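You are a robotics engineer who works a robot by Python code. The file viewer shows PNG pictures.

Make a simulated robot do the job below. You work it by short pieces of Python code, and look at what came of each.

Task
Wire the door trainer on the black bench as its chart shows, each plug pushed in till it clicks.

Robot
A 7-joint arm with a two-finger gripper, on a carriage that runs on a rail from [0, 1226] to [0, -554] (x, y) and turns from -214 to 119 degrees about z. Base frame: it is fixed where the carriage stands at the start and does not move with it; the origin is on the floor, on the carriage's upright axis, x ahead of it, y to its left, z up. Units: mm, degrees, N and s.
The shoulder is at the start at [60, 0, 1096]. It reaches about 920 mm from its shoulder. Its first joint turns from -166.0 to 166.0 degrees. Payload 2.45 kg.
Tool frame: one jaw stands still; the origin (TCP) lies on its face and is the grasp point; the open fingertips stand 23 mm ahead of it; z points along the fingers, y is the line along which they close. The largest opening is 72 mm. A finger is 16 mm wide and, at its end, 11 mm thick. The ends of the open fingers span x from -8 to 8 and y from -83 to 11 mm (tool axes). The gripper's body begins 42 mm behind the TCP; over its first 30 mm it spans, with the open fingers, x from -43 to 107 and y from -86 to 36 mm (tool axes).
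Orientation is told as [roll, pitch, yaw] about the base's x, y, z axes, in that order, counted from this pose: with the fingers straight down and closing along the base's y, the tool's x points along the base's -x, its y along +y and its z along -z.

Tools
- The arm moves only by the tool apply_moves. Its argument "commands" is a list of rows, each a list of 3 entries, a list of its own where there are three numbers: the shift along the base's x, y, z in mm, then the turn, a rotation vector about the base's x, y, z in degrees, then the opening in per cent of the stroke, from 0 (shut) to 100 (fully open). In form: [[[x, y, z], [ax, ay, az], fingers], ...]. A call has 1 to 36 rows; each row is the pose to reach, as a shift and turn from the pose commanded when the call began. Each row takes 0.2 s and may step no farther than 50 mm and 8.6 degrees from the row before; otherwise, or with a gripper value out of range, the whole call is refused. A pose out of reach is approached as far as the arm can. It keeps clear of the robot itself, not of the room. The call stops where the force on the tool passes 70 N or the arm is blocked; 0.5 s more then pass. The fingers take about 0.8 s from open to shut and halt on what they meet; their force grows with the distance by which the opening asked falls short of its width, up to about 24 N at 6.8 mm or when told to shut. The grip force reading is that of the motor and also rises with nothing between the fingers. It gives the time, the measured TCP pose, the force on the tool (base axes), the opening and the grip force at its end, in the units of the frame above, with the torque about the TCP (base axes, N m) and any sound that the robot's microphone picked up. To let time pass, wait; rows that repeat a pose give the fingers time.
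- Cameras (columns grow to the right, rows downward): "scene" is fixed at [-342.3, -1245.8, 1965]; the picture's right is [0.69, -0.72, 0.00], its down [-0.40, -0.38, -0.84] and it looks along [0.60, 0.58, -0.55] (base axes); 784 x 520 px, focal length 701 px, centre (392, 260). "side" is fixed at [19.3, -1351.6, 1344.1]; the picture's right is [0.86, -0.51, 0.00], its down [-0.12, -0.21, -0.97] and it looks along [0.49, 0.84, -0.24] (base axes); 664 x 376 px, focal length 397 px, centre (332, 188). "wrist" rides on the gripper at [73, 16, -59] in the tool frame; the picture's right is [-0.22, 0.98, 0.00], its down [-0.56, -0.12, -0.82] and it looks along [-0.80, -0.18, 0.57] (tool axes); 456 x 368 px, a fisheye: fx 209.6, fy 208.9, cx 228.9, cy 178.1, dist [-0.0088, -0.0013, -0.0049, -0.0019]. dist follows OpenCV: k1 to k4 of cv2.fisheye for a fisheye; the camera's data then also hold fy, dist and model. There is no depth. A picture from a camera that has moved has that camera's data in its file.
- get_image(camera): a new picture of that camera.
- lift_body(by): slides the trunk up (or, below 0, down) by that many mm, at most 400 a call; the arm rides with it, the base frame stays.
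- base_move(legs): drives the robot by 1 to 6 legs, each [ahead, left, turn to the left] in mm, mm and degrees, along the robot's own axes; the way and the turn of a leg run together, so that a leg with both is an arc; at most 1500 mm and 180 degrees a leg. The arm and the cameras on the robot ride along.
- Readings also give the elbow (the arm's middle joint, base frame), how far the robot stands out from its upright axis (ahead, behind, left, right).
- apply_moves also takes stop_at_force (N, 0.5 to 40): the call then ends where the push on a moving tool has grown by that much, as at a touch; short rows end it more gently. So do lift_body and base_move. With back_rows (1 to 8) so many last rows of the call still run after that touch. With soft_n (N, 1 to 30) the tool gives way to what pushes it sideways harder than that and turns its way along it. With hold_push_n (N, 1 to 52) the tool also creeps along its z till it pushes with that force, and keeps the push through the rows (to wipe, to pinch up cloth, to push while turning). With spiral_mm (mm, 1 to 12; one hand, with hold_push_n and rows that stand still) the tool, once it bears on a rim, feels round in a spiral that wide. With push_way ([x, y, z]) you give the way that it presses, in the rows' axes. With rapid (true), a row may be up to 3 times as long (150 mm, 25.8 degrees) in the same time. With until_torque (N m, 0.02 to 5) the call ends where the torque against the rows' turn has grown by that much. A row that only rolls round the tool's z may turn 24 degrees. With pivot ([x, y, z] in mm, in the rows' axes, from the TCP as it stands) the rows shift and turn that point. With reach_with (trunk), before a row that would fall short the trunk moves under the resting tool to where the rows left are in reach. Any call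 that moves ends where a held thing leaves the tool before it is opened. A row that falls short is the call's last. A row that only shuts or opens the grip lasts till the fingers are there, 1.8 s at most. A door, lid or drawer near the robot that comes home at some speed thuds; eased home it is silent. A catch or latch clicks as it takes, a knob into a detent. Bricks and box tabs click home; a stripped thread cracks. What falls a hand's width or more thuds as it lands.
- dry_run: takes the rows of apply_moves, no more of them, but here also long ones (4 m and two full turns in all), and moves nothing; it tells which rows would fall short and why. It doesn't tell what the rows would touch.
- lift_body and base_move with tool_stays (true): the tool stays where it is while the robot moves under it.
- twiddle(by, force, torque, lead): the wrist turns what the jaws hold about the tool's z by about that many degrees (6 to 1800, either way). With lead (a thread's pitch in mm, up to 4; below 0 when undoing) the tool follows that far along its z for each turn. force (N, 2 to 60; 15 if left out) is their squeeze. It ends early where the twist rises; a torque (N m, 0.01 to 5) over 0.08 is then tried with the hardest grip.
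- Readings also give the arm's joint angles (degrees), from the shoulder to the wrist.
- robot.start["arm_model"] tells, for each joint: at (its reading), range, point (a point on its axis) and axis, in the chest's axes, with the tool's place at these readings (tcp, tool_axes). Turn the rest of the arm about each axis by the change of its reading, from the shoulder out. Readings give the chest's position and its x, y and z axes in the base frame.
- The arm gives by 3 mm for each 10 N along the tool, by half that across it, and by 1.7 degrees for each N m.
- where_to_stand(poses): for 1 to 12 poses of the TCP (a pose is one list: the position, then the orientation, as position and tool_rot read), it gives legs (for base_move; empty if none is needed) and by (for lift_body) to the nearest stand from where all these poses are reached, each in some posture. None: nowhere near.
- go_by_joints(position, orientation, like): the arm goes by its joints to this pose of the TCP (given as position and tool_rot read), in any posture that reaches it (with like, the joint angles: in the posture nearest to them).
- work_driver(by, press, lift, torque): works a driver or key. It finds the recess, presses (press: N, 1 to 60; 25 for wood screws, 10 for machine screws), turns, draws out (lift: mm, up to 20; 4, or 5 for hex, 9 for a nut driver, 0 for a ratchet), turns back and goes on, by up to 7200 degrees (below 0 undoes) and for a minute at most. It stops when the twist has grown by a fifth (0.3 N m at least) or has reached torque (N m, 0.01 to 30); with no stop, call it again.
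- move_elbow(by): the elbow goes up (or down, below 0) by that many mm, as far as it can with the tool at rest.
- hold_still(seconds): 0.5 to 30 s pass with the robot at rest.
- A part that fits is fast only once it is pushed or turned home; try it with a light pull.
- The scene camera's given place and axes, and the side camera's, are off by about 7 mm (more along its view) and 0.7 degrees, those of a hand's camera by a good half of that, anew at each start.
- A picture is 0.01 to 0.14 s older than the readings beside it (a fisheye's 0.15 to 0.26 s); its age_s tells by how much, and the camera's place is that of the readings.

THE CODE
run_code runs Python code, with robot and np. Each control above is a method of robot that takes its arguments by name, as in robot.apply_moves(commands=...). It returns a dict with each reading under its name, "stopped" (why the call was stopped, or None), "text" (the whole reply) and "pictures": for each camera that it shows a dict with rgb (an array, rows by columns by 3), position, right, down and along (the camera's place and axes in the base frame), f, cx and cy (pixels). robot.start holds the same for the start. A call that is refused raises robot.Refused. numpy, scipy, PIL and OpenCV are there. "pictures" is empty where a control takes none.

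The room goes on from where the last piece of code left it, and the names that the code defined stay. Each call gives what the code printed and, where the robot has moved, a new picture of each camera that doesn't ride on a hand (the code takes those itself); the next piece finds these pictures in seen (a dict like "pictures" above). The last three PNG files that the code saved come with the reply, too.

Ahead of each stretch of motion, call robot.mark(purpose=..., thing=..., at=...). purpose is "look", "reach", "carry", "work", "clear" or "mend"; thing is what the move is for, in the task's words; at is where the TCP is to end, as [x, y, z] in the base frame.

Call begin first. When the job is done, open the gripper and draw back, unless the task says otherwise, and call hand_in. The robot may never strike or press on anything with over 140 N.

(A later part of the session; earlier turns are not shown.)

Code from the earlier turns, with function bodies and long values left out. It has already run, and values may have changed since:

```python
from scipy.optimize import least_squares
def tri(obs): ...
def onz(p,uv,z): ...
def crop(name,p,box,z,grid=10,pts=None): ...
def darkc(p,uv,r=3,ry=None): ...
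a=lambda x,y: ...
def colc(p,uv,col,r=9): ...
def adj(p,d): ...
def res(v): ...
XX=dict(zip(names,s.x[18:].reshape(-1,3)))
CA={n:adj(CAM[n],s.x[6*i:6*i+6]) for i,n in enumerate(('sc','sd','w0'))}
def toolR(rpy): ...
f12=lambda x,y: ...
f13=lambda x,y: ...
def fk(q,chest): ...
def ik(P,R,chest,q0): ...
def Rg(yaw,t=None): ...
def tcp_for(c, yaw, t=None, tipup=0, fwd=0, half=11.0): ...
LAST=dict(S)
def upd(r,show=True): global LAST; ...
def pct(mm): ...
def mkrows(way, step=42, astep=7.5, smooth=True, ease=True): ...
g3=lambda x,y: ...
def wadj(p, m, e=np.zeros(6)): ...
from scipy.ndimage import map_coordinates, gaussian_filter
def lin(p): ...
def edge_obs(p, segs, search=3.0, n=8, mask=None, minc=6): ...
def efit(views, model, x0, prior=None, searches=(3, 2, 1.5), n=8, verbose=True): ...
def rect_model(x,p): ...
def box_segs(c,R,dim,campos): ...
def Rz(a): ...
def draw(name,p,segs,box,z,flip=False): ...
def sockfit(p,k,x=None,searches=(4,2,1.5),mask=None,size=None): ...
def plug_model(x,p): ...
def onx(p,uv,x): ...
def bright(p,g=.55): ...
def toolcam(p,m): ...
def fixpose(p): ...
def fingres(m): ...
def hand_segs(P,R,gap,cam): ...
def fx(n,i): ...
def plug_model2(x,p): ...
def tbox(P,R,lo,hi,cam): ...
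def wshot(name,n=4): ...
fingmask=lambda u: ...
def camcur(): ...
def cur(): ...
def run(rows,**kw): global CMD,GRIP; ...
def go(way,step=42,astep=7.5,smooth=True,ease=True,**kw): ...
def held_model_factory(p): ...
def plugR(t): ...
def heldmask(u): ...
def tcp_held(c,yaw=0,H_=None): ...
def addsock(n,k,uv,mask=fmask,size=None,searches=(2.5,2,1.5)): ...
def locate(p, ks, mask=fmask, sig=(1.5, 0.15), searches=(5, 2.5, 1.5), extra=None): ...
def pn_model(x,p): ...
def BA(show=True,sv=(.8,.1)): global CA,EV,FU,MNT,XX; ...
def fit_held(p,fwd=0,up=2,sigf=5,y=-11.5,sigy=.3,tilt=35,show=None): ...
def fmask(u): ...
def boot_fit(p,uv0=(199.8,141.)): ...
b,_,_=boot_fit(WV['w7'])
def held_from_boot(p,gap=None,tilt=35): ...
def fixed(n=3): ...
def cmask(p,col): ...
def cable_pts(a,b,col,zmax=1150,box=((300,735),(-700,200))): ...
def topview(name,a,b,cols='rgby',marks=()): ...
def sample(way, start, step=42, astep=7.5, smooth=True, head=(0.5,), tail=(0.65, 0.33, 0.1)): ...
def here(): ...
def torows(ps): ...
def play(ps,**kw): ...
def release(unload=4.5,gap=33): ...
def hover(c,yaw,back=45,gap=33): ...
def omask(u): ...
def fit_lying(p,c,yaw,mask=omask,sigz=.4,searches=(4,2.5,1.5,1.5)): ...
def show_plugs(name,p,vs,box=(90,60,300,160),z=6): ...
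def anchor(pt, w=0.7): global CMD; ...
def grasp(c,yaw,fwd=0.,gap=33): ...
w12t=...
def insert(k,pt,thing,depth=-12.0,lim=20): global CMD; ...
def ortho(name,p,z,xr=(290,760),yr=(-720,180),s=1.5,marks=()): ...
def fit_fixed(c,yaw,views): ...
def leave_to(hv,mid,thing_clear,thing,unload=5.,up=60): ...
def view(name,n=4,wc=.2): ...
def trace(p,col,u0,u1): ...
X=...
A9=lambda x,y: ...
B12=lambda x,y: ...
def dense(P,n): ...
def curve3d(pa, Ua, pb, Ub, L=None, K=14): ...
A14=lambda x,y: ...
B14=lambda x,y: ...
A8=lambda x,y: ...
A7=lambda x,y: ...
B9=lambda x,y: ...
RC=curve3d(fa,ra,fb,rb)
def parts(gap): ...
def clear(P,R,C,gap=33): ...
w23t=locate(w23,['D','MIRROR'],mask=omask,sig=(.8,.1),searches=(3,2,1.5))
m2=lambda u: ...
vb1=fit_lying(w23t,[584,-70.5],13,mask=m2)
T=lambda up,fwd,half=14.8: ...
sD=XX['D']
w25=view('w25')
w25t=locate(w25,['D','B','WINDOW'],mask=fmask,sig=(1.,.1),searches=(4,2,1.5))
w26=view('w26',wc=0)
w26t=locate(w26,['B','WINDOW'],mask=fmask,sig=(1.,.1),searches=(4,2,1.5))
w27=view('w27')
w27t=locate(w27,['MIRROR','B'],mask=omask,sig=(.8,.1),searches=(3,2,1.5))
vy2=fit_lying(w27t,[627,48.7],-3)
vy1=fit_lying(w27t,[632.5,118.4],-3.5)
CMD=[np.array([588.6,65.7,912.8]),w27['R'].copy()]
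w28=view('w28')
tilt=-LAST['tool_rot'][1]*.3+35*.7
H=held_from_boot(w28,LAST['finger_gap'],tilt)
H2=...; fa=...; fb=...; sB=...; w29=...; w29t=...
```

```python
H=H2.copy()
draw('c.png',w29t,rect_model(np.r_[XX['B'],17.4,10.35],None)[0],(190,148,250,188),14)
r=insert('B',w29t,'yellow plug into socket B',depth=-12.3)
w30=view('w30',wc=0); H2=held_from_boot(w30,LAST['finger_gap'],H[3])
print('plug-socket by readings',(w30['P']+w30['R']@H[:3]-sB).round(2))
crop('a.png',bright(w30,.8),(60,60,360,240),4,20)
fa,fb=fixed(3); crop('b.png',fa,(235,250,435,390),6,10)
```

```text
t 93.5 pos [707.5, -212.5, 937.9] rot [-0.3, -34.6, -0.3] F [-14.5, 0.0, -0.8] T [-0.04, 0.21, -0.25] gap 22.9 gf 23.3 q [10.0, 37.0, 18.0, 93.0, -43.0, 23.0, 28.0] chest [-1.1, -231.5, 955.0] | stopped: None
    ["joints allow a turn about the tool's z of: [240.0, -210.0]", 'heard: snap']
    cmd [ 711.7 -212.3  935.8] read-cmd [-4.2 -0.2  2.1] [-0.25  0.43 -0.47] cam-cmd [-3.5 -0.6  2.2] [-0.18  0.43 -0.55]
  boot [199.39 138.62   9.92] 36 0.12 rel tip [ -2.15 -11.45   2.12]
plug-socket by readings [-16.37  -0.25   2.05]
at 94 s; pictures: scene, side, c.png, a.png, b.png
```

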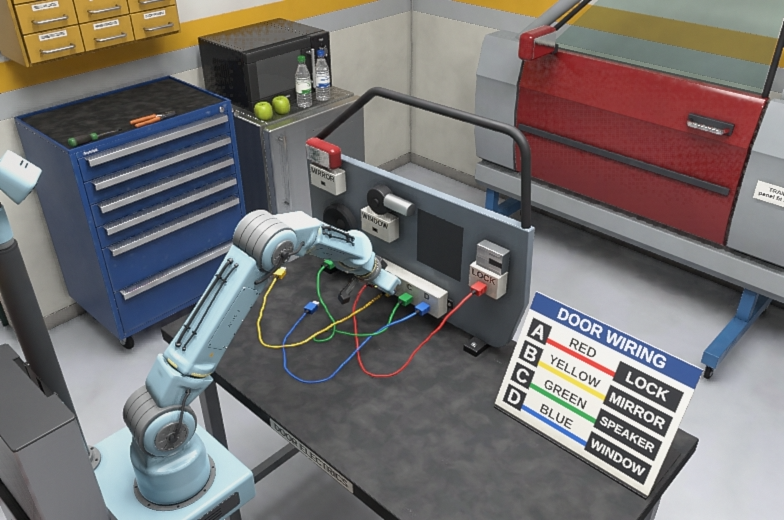

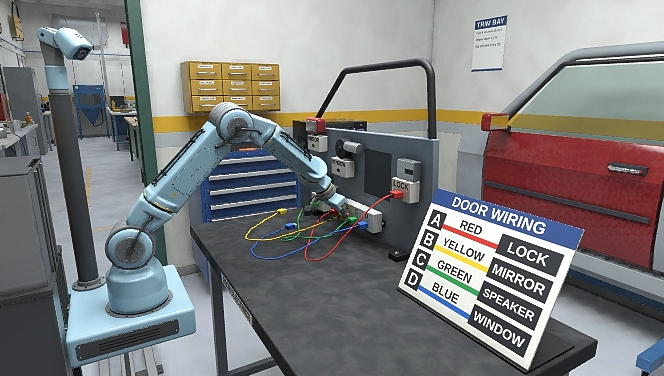

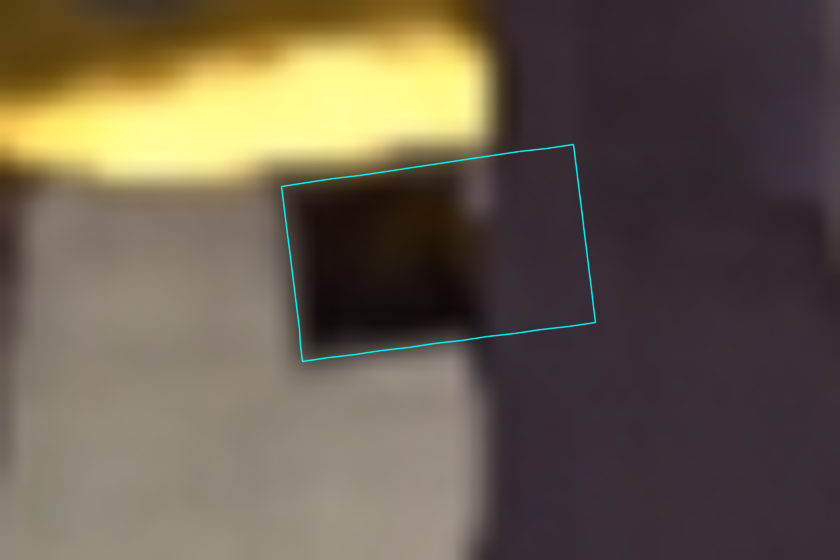

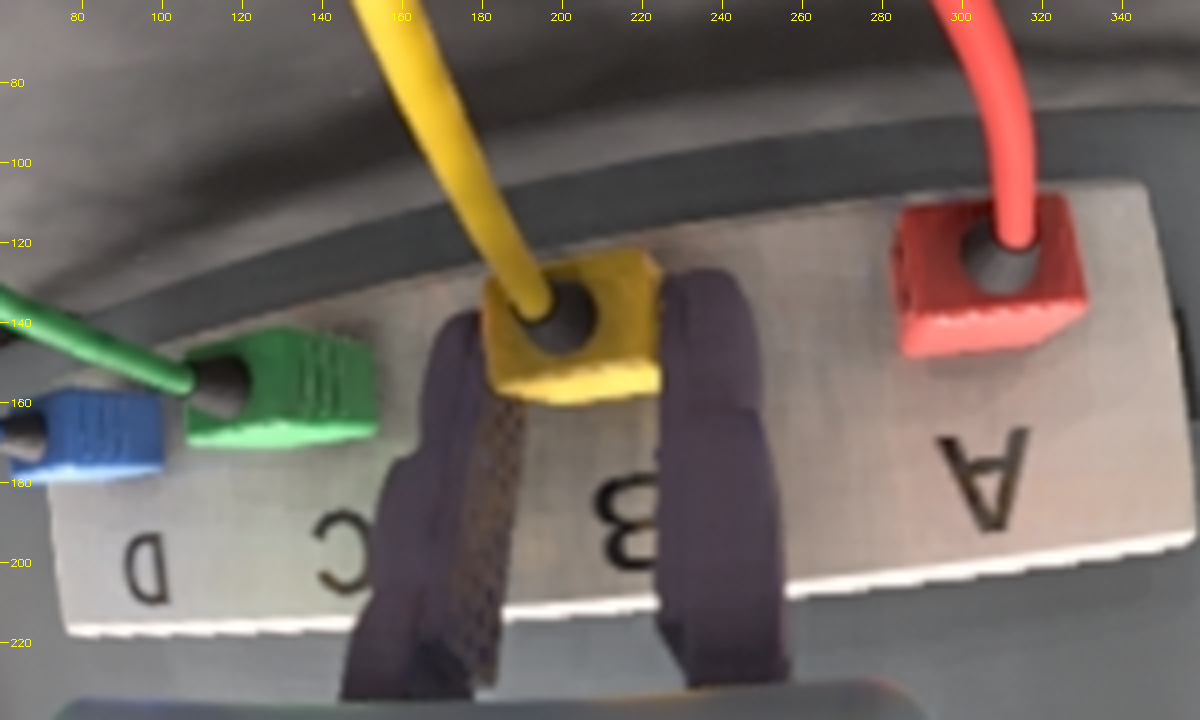

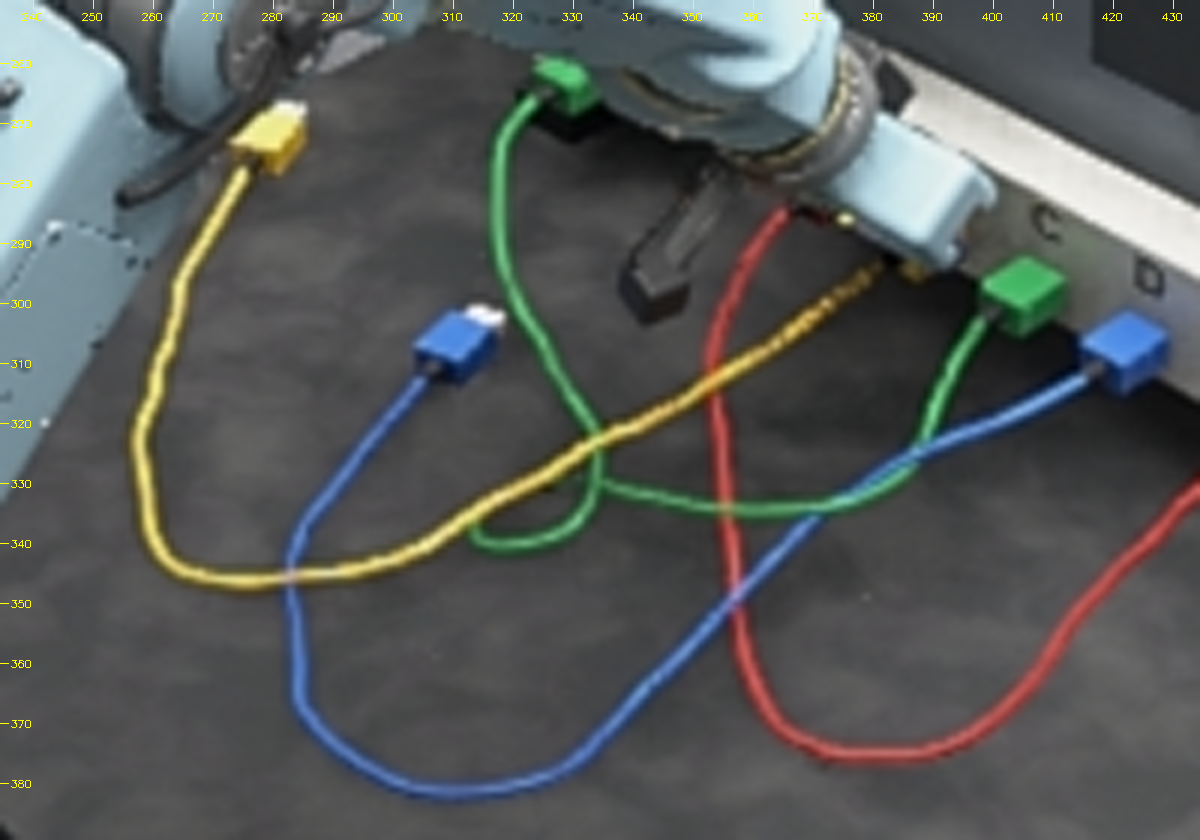

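```python
leave_to(hover([583,-71.5],15),[([620,-150,1000],7)],'yellow plug in socket B','blue plug for the WINDOW socket',unload=4.2)
w31=view('w31')
w31t=locate(w31,['WINDOW','MIRROR'],mask=omask,sig=(.8,.1),searches=(3,2,1.5))
vb1=fit_lying(w31,[583,-71.5],15)
print(w31t['P'],CMD[0],w31['P'])
show_plugs('b.png',w31,[vb1],(150,60,300,140),8)
crop('a.png',bright(w31,.8),(0,0,456,368),3,20)
```

```text
14 every row is in reach
t 94.2 pos [708.6, -212.3, 938.7] rot [0.0, -35.0, -0.2] F [0.1, 1.6, -0.5] T [0.03, -0.01, 0.05] gap 32.6 gf 0.5 q [10.0, 37.0, 18.0, 93.0, -43.0, 22.0, 28.0] chest [0.3, -231.4, 954.6] | stopped: None
    ["joints allow a turn about the tool's z of: [240.0, -220.0]"]
    cmd [ 707.5 -212.3  935.8] read-cmd [ 1.1 -0.   2.9] [-0.    0.03 -0.2 ] cam-cmd [0.7 1.1 1.2] [-0.1   0.23 -0.26]
t 96.9 pos [540.8, -68.6, 913.8] rot [-0.2, -35.1, 14.7] F [-0.6, -0.1, -0.6] T [0.01, 0.01, -0.02] gap 32.6 gf 0.1 q [-32.0, 24.0, -15.0, 124.0, -50.0, -4.0, 58.0] chest [-0.1, -232.3, 956.1] | stopped: None
    ["joints allow a turn about the tool's z of: [240.0, -360.0]"]
    cmd [541.6 -67.6 912.1] read-cmd [-0.8 -1.   1.7] [-0.13 -0.14 -0.42] cam-cmd [-0.5 -0.1 -0.6] [-0.11 -0.18 -0.42]
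Traceback (most recent call last):
  File "code61", line 4, in <module>
    w31t=locate(w31,['WINDOW','MIRROR'],mask=omask,sig=(.8,.1),searches=(3,2,1.5))
  File "code26", line 13, in locate
    e=least_squares(f,e,loss='cauchy',f_scale=1.5).x
      ~~~~~~~~~~~~~^^^^^^^^^^^^^^^^^^^^^^^^^^^^^^^
  File "code26", line 12, in <lambda>
    f=lambda e:np.r_[((proj(adj(p,e),X)-U)*N).sum(1)/.5,e[:3]/sig[0],e[3:]/sig[1]]
                       ~~~~^^^^^^^^^^^^
  File "code2", line 20, in proj
    X=np.atleast_2d(np.array(X,float)); c=(X-p['position'])@camR(p).T
                                           ~^~~~~~~~~~~~~~
ValueError: operands could not be broadcast together with shapes (1,0) (3,)
at 97 s; pictures: scene, side
```

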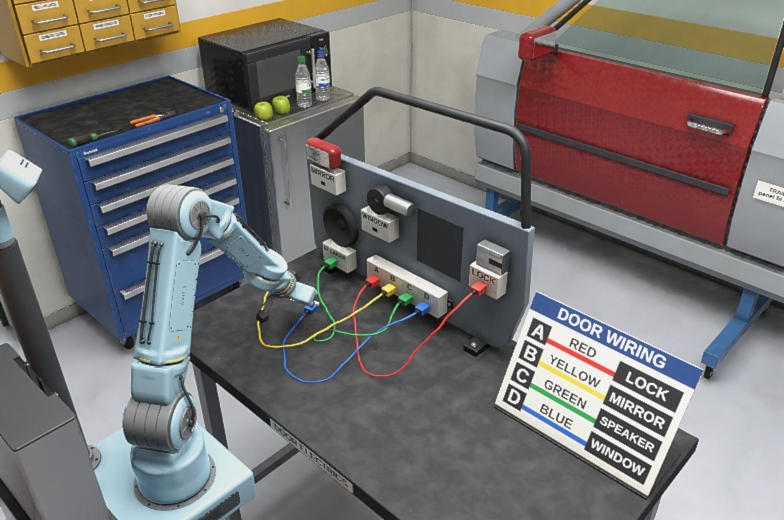

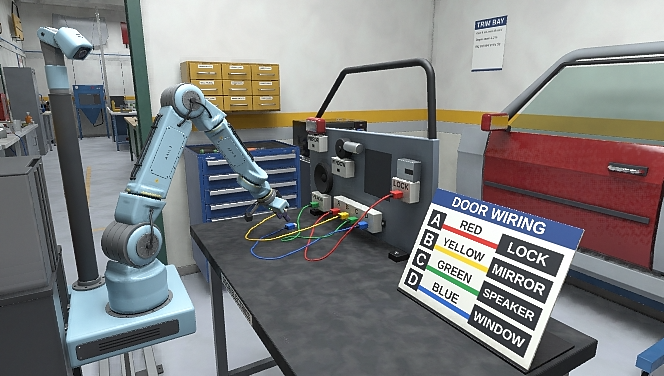

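```python
vb1=fit_lying(w31,[583,-71.5],15)
print(CMD[0],w31['P'])
show_plugs('b.png',w31,[vb1],(150,60,300,140),8)
crop('a.png',bright(w31,.8),(0,0,456,368),3,20)
# how far the window motor and the mirror stand out
for nm,u1,u2 in [('motor hub',(295+572/7-.5,125+537/7-.5),b(481,287)),('mirror glass TR',(295+238/7-.5,125+197/7-.5),b(337,123)),('mirror glass TL',(295+77/7-.5,125+137/7-.5),b(277,119))]:
    X,r=tri([(CA['sc'],np.array(u1)),(CA['sd'],np.array(u2))]); print(nm,X.round(1),r)
X,r=tri([(CA['sc'],np.array((295+572/7-.5,125+537/7-.5))),(CA['w2'],g3(1180,812)),(w12t,g3(1055,1048))]); print('hub',X.round(1),r)
X,r=tri([(CA['sc'],np.array((295+238/7-.5,125+197/7-.5))),(w23t,g3(960,1053)),(CA['w1'],g3(1223,718))]); print('mirror corner',X.round(1),r)
```

```text
n 83 med res px 0.24
  lying [580.4  -71.57 858.42  11.67  30.09  22.88  15.51]
[541.57062558 -67.5937947  912.10216686] [541.0646625  -68.05160772 912.541644  ]
Traceback (most recent call last):
  File "code62", line 7, in <module>
    for nm,u1,u2 in [('motor hub',(295+572/7-.5,125+537/7-.5),b(481,287)),('mirror glass TR',(295+238/7-.5,125+197/7-.5),b(337,123)),('mirror glass TL',(295+77/7-.5,125+137/7-.5),b(277,119))]:
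                                                              ~^^^^^^^^^
TypeError: 'numpy.ndarray' object is not callable
at 97 s; pictures: b.png, a.png
```

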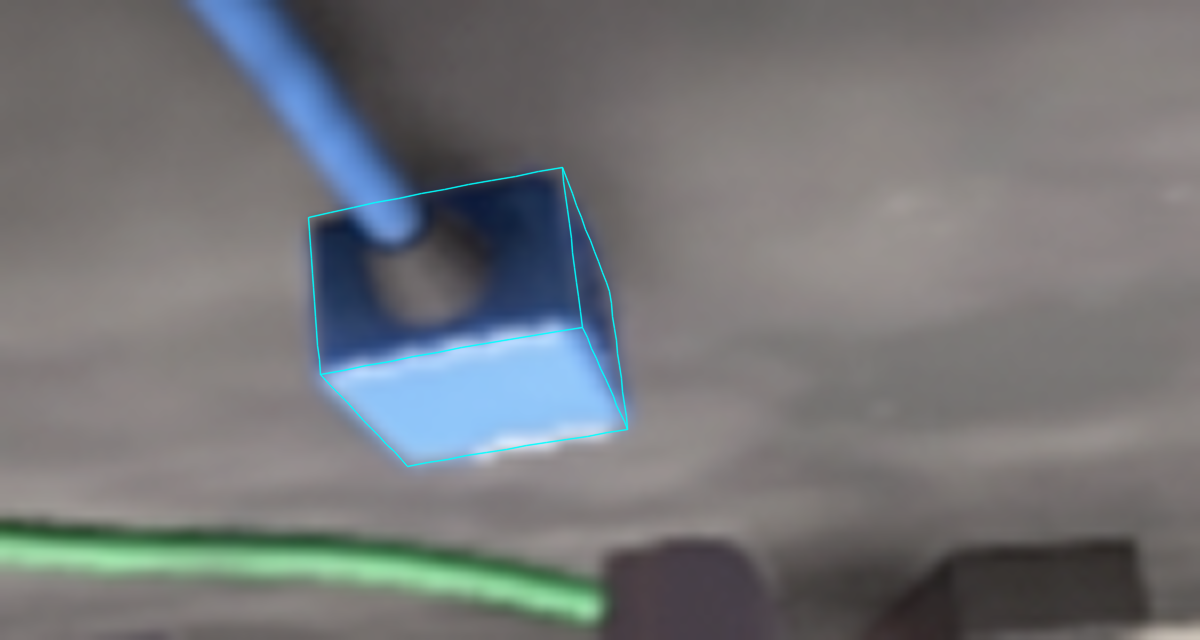

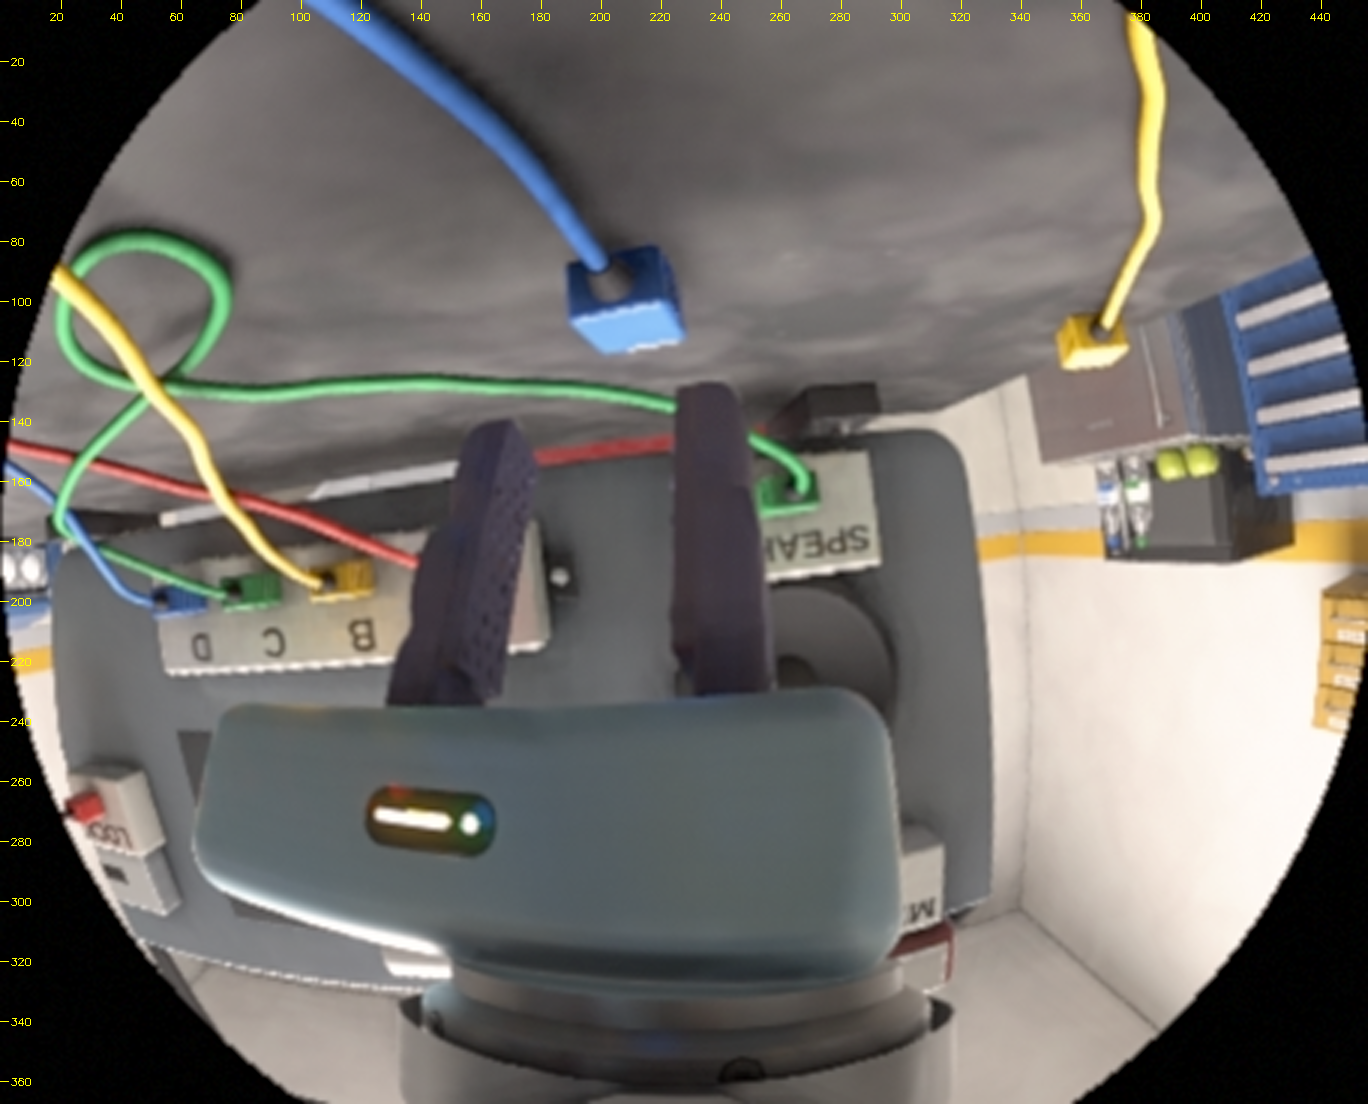

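```python
b6=lambda x,y:np.array([260+x/6-.5,100+y/6-.5]); c7=lambda x,y:np.array([295+x/7-.5,125+y/7-.5])
for nm,u1,u2 in [('motor hub',c7(572,537),b6(481,287)),('mirror glass TR',c7(238,197),b6(337,123)),('mirror glass TL',c7(77,137),b6(277,119))]:
    X,r=tri([(CA['sc'],u1),(CA['sd'],u2)]); print(nm,X.round(1),r)
X,r=tri([(CA['sc'],c7(572,537)),(CA['w2'],g3(1180,812)),(w12t,g3(1055,1048))]); print('hub',X.round(1),r)
X,r=tri([(CA['sc'],c7(238,197)),(w23t,g3(960,1053))]); print('mirror corner',X.round(1),r)
```

```text
motor hub [ 739.6 -167.1 1150.3] [array([ 0.2, -0. ]), array([-0.1,  0. ])]
mirror glass TR [ 728.5  -11.  1235.9] [array([ 0.2, -0. ]), array([-0.1, -0. ])]
mirror glass TL [ 730.4   78.6 1232.6] [array([ 0.5, -0.2]), array([-0.3,  0.1])]
hub [ 740.4 -162.3 1147.6] [array([-0.9,  0.2]), array([-1. ,  1.4]), array([-0.2, -1.4])]
mirror corner [ 731.1   -5.9 1233.7] [array([-0.3, -0.1]), array([-0.5, -0.1])]
at 97 s; pictures: none, as the robot has not moved
```

```python
CMD=[w31['P'].copy(),w31['R'].copy()]
grasp([581.,-71.5],13.,fwd=-.5)
w32=view('w32'); tilt=-LAST['tool_rot'][1]*.3+35*.7; H=held_from_boot(w32,LAST['finger_gap'],tilt)
crop('b.png',bright(w32,.8),(150,105,260,190),10,10)
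if 21.5<LAST['finger_gap']<24.5 and np.linalg.norm(LAST['contact_force'])<8 and abs(H[2]-20)<7:
    sW=XX['WINDOW']; robot.mark(purpose='carry',thing='blue plug to the WINDOW socket',at=tcp_held(sW+[-17,0,0])[0].round(0).tolist())
    way=[(*tcp_held([580,-72,925],12),0),(*tcp_held([615,-135,1030],4),0),(*tcp_held(sW+[-75,4,-14]),0),(*tcp_held(sW+[-46,3,-12]),0)]
    ps=sample(way,here(),step=28); ps.append(ps[-1]); t=robot.dry_run(commands=torows(ps))['text']; print(len(ps),t)
    assert t.startswith('every row')
    play(ps)
    w33=view('w33'); crop('a.png',bright(w33,.8),(0,0,456,368),3,20)
    H2=held_from_boot(w33,LAST['finger_gap'],tilt)
    w33t=locate(w33,['WINDOW','MIRROR'],mask=fmask,sig=(1.,.1),searches=(4,2,1.5))
    print('plug-socket',(w33t['P']+w33t['R']@H2[:3]-sW).round(2))
    fa,fb=fixed(3); crop('c.png',fb,(210,150,410,275),6,10)
```

```text
t 98.7 pos [565.6, -61.5, 876.4] rot [-0.1, -35.1, 13.4] F [-0.9, -0.9, -0.1] T [0.0, 0.01, 0.03] gap 23.0 gf 24.0 q [-36.0, 32.0, -20.0, 120.0, -44.0, -9.0, 58.0] chest [-0.2, -232.3, 956.1] | stopped: None
    ["joints allow a turn about the tool's z of: [240.0, -360.0]"]
    cmd [565.  -62.9 875.2] read-cmd [0.6 1.4 1.2] [-0.06 -0.12  0.34] cam-cmd [0.3 1.1 0.5] [-0.01 -0.1   0.43]
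  boot [195.73 139.51  14.13] 33 0.29 rel tip [ -8.47 -11.5    3.65]
14 every row is in reach
t 101.7 pos [686.1, -148.3, 1074.0] rot [-0.1, -34.9, 0.1] F [0.2, 1.2, 0.2] T [0.01, -0.01, -0.01] gap 23.0 gf 23.5 q [8.0, 28.0, 26.0, 85.0, -42.0, 44.0, 18.0] chest [-0.2, -232.4, 955.9] | stopped: None
    ["joints allow a turn about the tool's z of: [240.0, -200.0]"]
    cmd [ 684.5 -148.2 1073.2] read-cmd [ 1.6 -0.1  0.8] [-0.08  0.13  0.04] cam-cmd [ 1.9 -0.4  1.8] [-0.12  0.19  0.17]
  boot [196.33 139.05  13.96] 32 0.25 rel tip [ -7.41 -11.5    3.24]
  locate [ 0.66  0.41 -0.5  -0.    0.02 -0.  ] {'WINDOW': (13, 0.05), 'MIRROR': (32, 0.07)}
plug-socket [-42.88   3.18 -11.93]
at 102 s; pictures: scene, side, b.png, a.png, c.png
```

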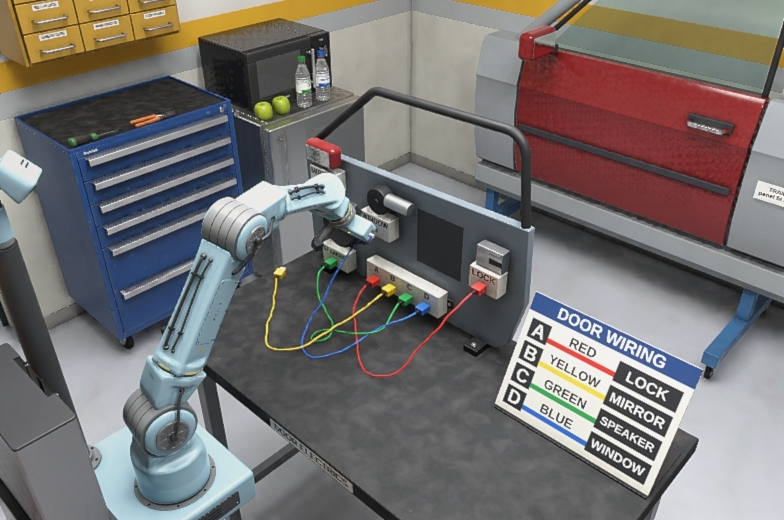

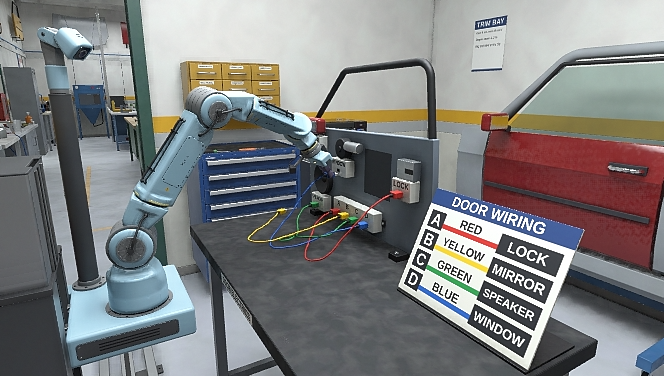

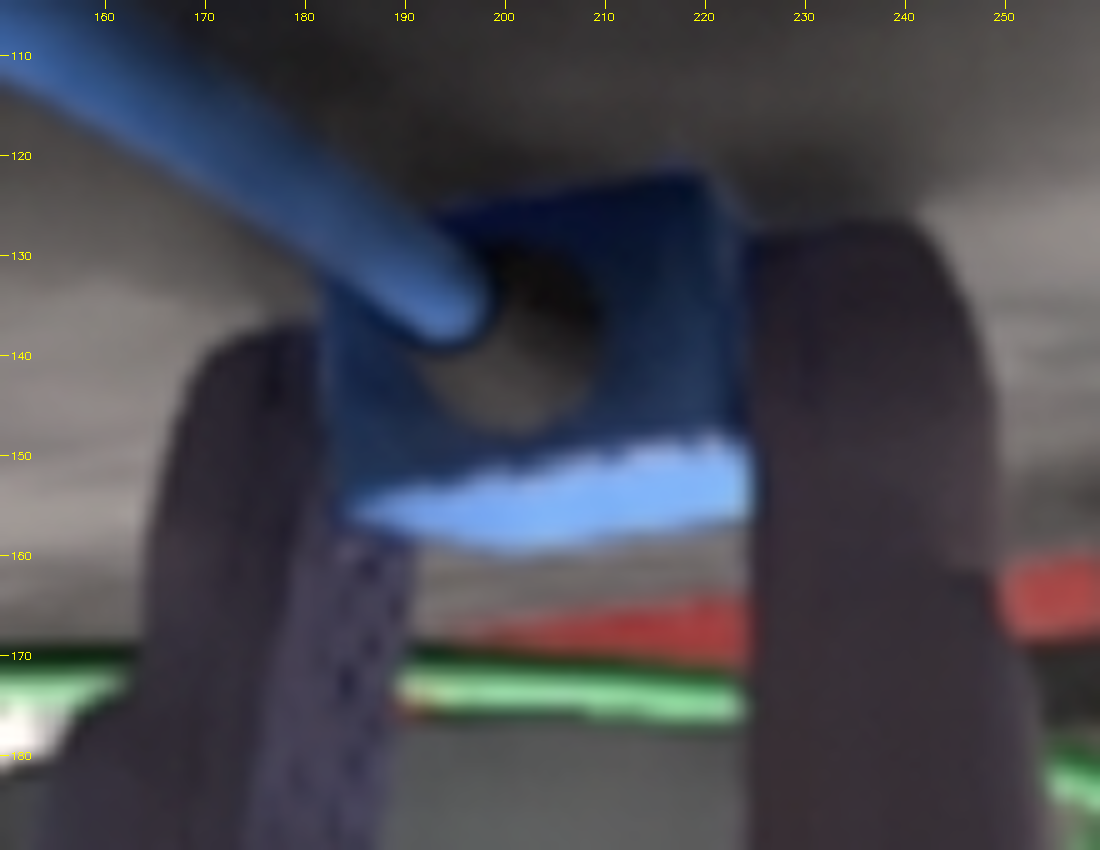

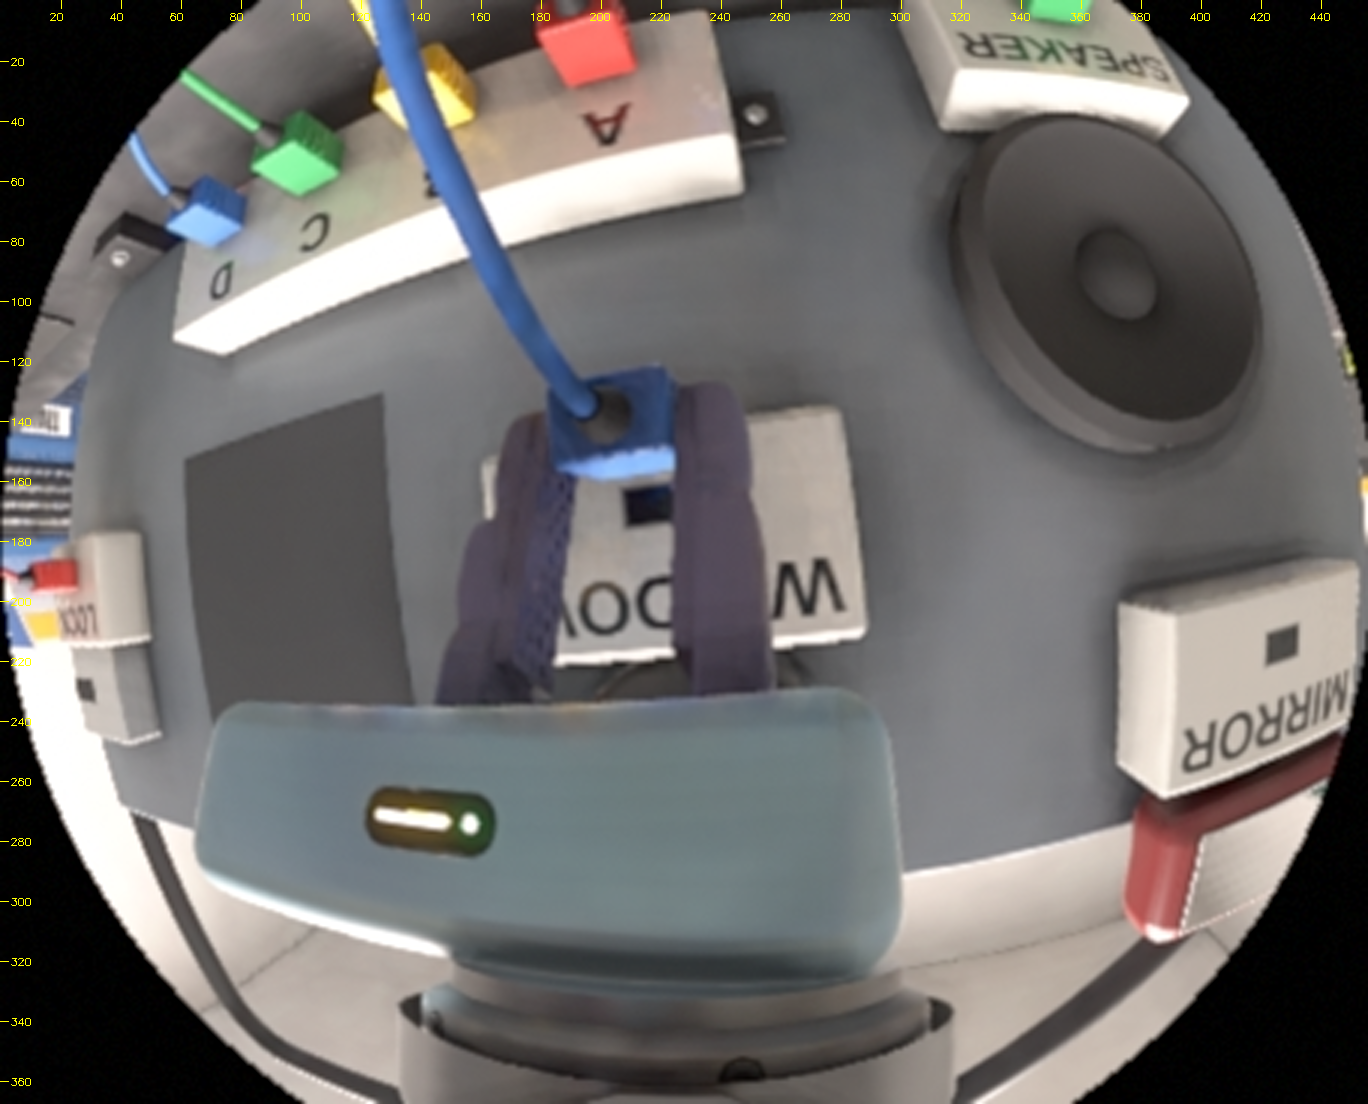

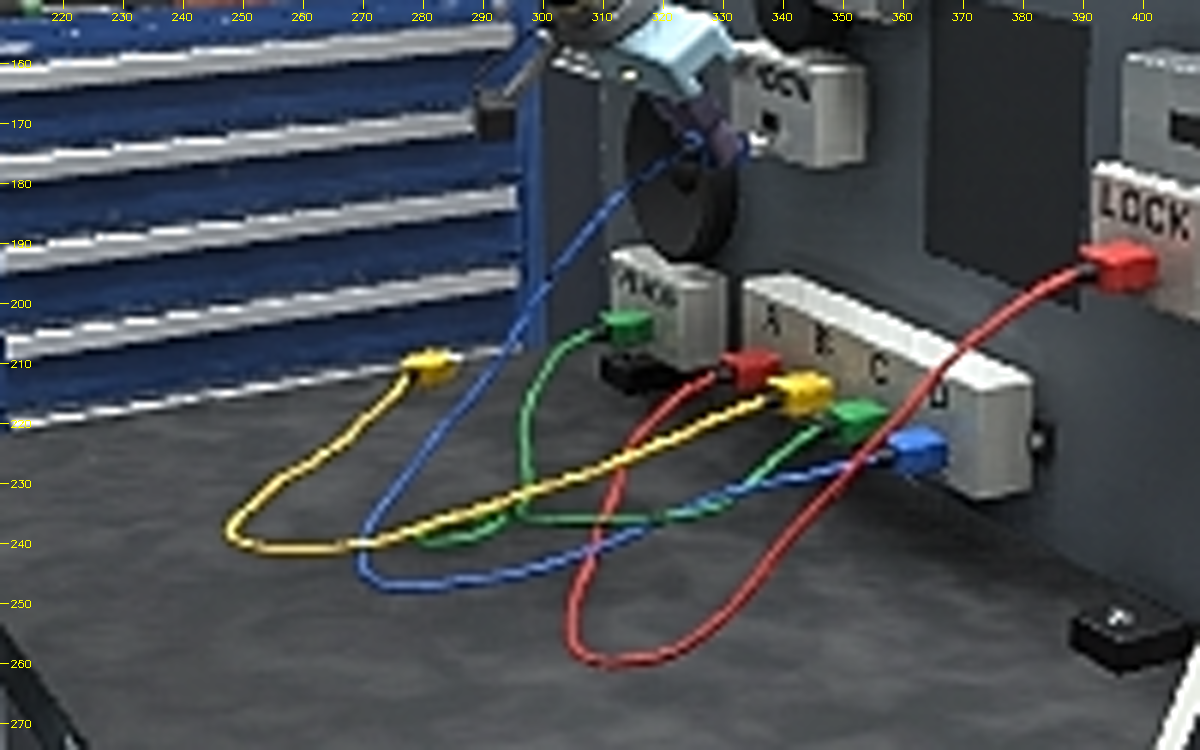

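```python
def boot_fit(p,uv0=None):
    im=lin(p); ch=im.max(2)-im.min(2); ch=ch/(im.mean(2)+25); ang=np.radians(np.arange(-65,150,6)); NR=np.c_[np.cos(ang),np.sin(ang)]
    best=None
    for u in np.arange(196,206,.25):
        for v in np.arange(134,147,.25):
            Qi=np.array([u,v])+8.3*NR; Qo=np.array([u,v])+11.3*NR
            s=(map_coordinates(ch,[Qo[:,1],Qo[:,0]],order=1)-map_coordinates(ch,[Qi[:,1],Qi[:,0]],order=1)).mean()
            if best is None or s>best[0]: best=(s,u,v)
    x=np.array([best[1],best[2],9.9])
    for sr in(1.5,1.5):
        pts=[]
        for nr in NR:
            s=np.arange(-sr-.5,sr+.51,.1); Q=x[:2]+(x[2]+s)[:,None]*nr
            pr=np.array([map_coordinates(im[...,c],[Q[:,1],Q[:,0]],order=1) for c in range(3)]).T
            c_=pr.max(1)-pr.min(1); g=c_[10:]-c_[:-10]; j=g.argmax(); w=np.clip(g-.5*g[j],0,None)
            if g[j]>2.5: pts.append(x[:2]+(x[2]+(w*s[5:-5]).sum()/w.sum())*nr)
        pts=np.array(pts); s_=least_squares(lambda x:np.r_[(np.linalg.norm(pts-x[:2],axis=1)-x[2])/.3,(x[2]-9.9)/.15],x,loss='cauchy'); x=s_.x
    return x,len(pts),np.median(np.abs(s_.fun))*.3
Ha=held_from_boot(w32,23.0,tilt); H2=held_from_boot(w33,23.0,tilt); held_from_boot(w29,22.9)
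H=np.r_[(Ha[:3]+2*H2[:3])/3,H2[3:]]
print('plug-socket',(w33t['P']+w33t['R']@H[:3]-sW).round(2))
sg=[s for s,vv in zip(*held_model_factory(w33t)(H,w33t)) if vv]+rect_model(np.r_[sW,17.4,10.35],None)[0]
draw('a.png',bright(w33t,.7),sg,(165,110,255,190),13)
crop('b.png',fa,(245,220,445,385),6,10)
```

```text
boot [200.4  138.3    9.79] 36 0.09 rel tip [ -0.06 -11.5    1.58]
  boot [200.77 137.78   9.85] 36 0.1 rel tip [  0.77 -11.5    1.15]
  boot [199.4  138.71   9.92] 36 0.14 rel tip [ -2.16 -11.45   2.19]
plug-socket [-34.99   3.19 -13.89]
at 102 s; pictures: a.png, b.png
```

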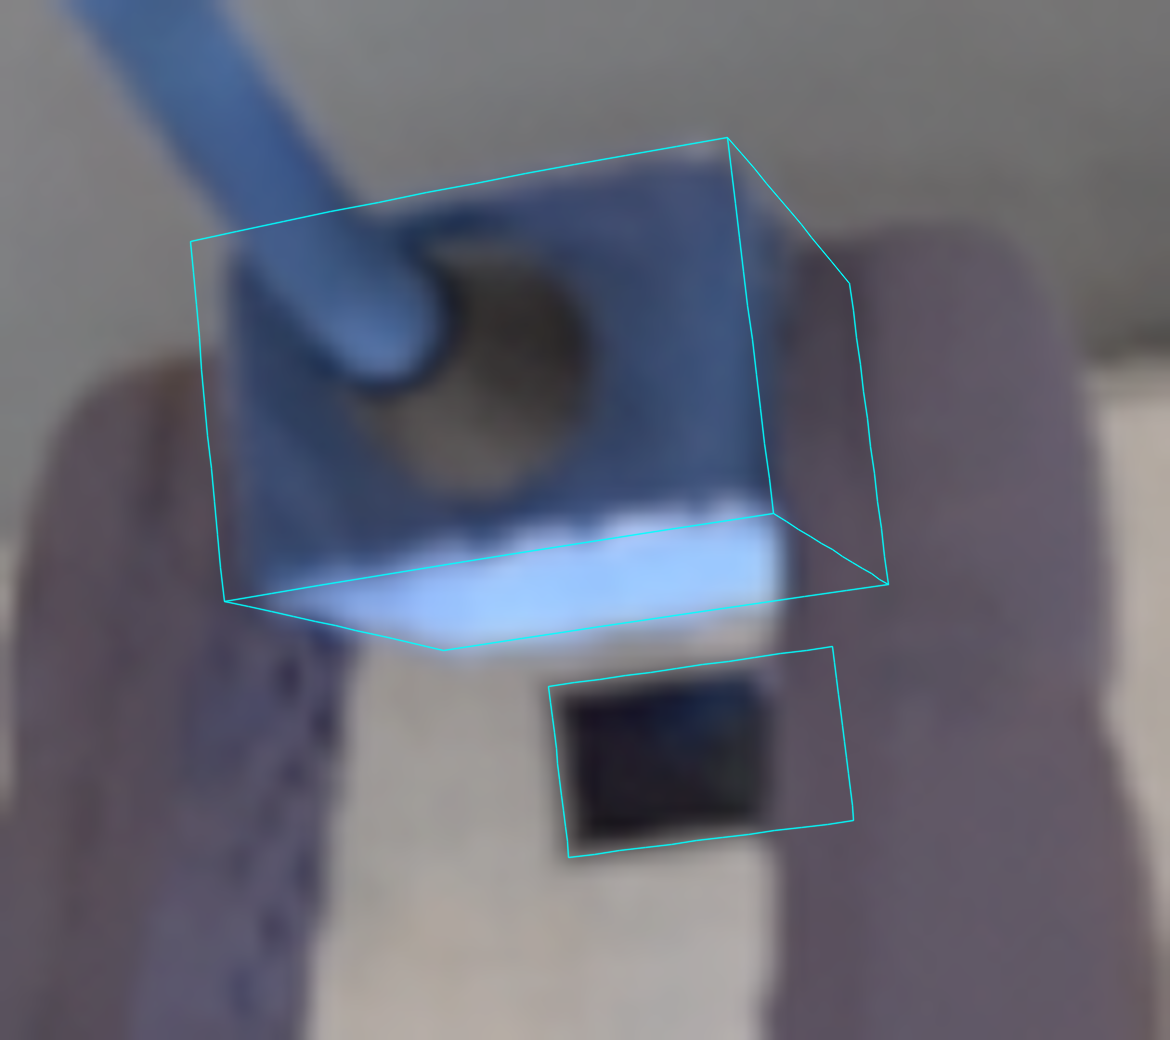

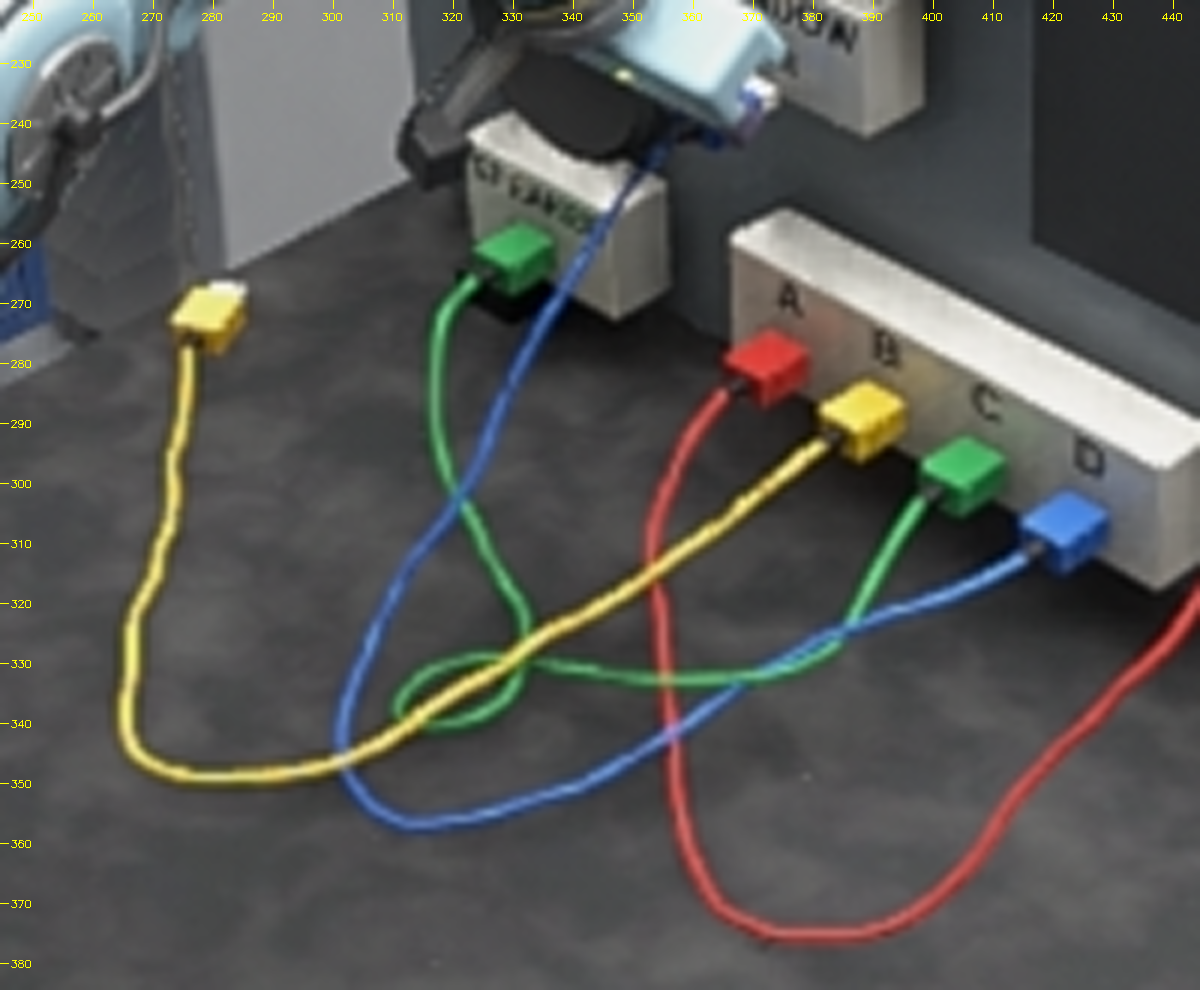

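```python
r=insert('WINDOW',w33t,'blue plug into the WINDOW socket',depth=-12.3)
w34=view('w34',wc=0); H2=held_from_boot(w34,LAST['finger_gap'],H[3])
print('plug-socket by readings',(w34['P']+w34['R']@H[:3]-sW).round(2))
crop('a.png',bright(w34,.8),(120,80,330,240),6,10)
fa,fb=fixed(4); crop('b.png',fa,(245,215,445,385),6,10)
vy1=fit_fixed([630,112],35,[fa,fb])
ortho('c.png',fa,866,(480,700),(-20,190),5,[vy1[:2]])
```

```text
t 104.8 pos [705.2, -151.7, 1088.6] rot [0.2, -34.5, -0.2] F [-11.0, -0.9, -0.4] T [0.03, 0.22, -0.17] gap 23.0 gf 23.5 q [8.0, 30.0, 26.0, 78.0, -41.0, 49.0, 14.0] chest [-1.4, -231.7, 955.1] | stopped: None
    ["joints allow a turn about the tool's z of: [240.0, -200.0]", 'heard: snap']
    cmd [ 709.2 -150.9 1087.5] read-cmd [-4.  -0.8  1.1] [ 0.16  0.53 -0.09] cam-cmd [-5.5  0.3  1.1] [ 0.22  0.46 -0.21]
  boot [200.82 137.85   9.83] 36 0.13 rel tip [  0.85 -11.5    1.17]
plug-socket by readings [-17.19   0.06   0.86]
  n 102 med res px 0.36
  fixed [632.9 118.3 858.4  33.6  30.   23.7  16. ]
at 105 s; pictures: scene, side, a.png, b.png, c.png
```

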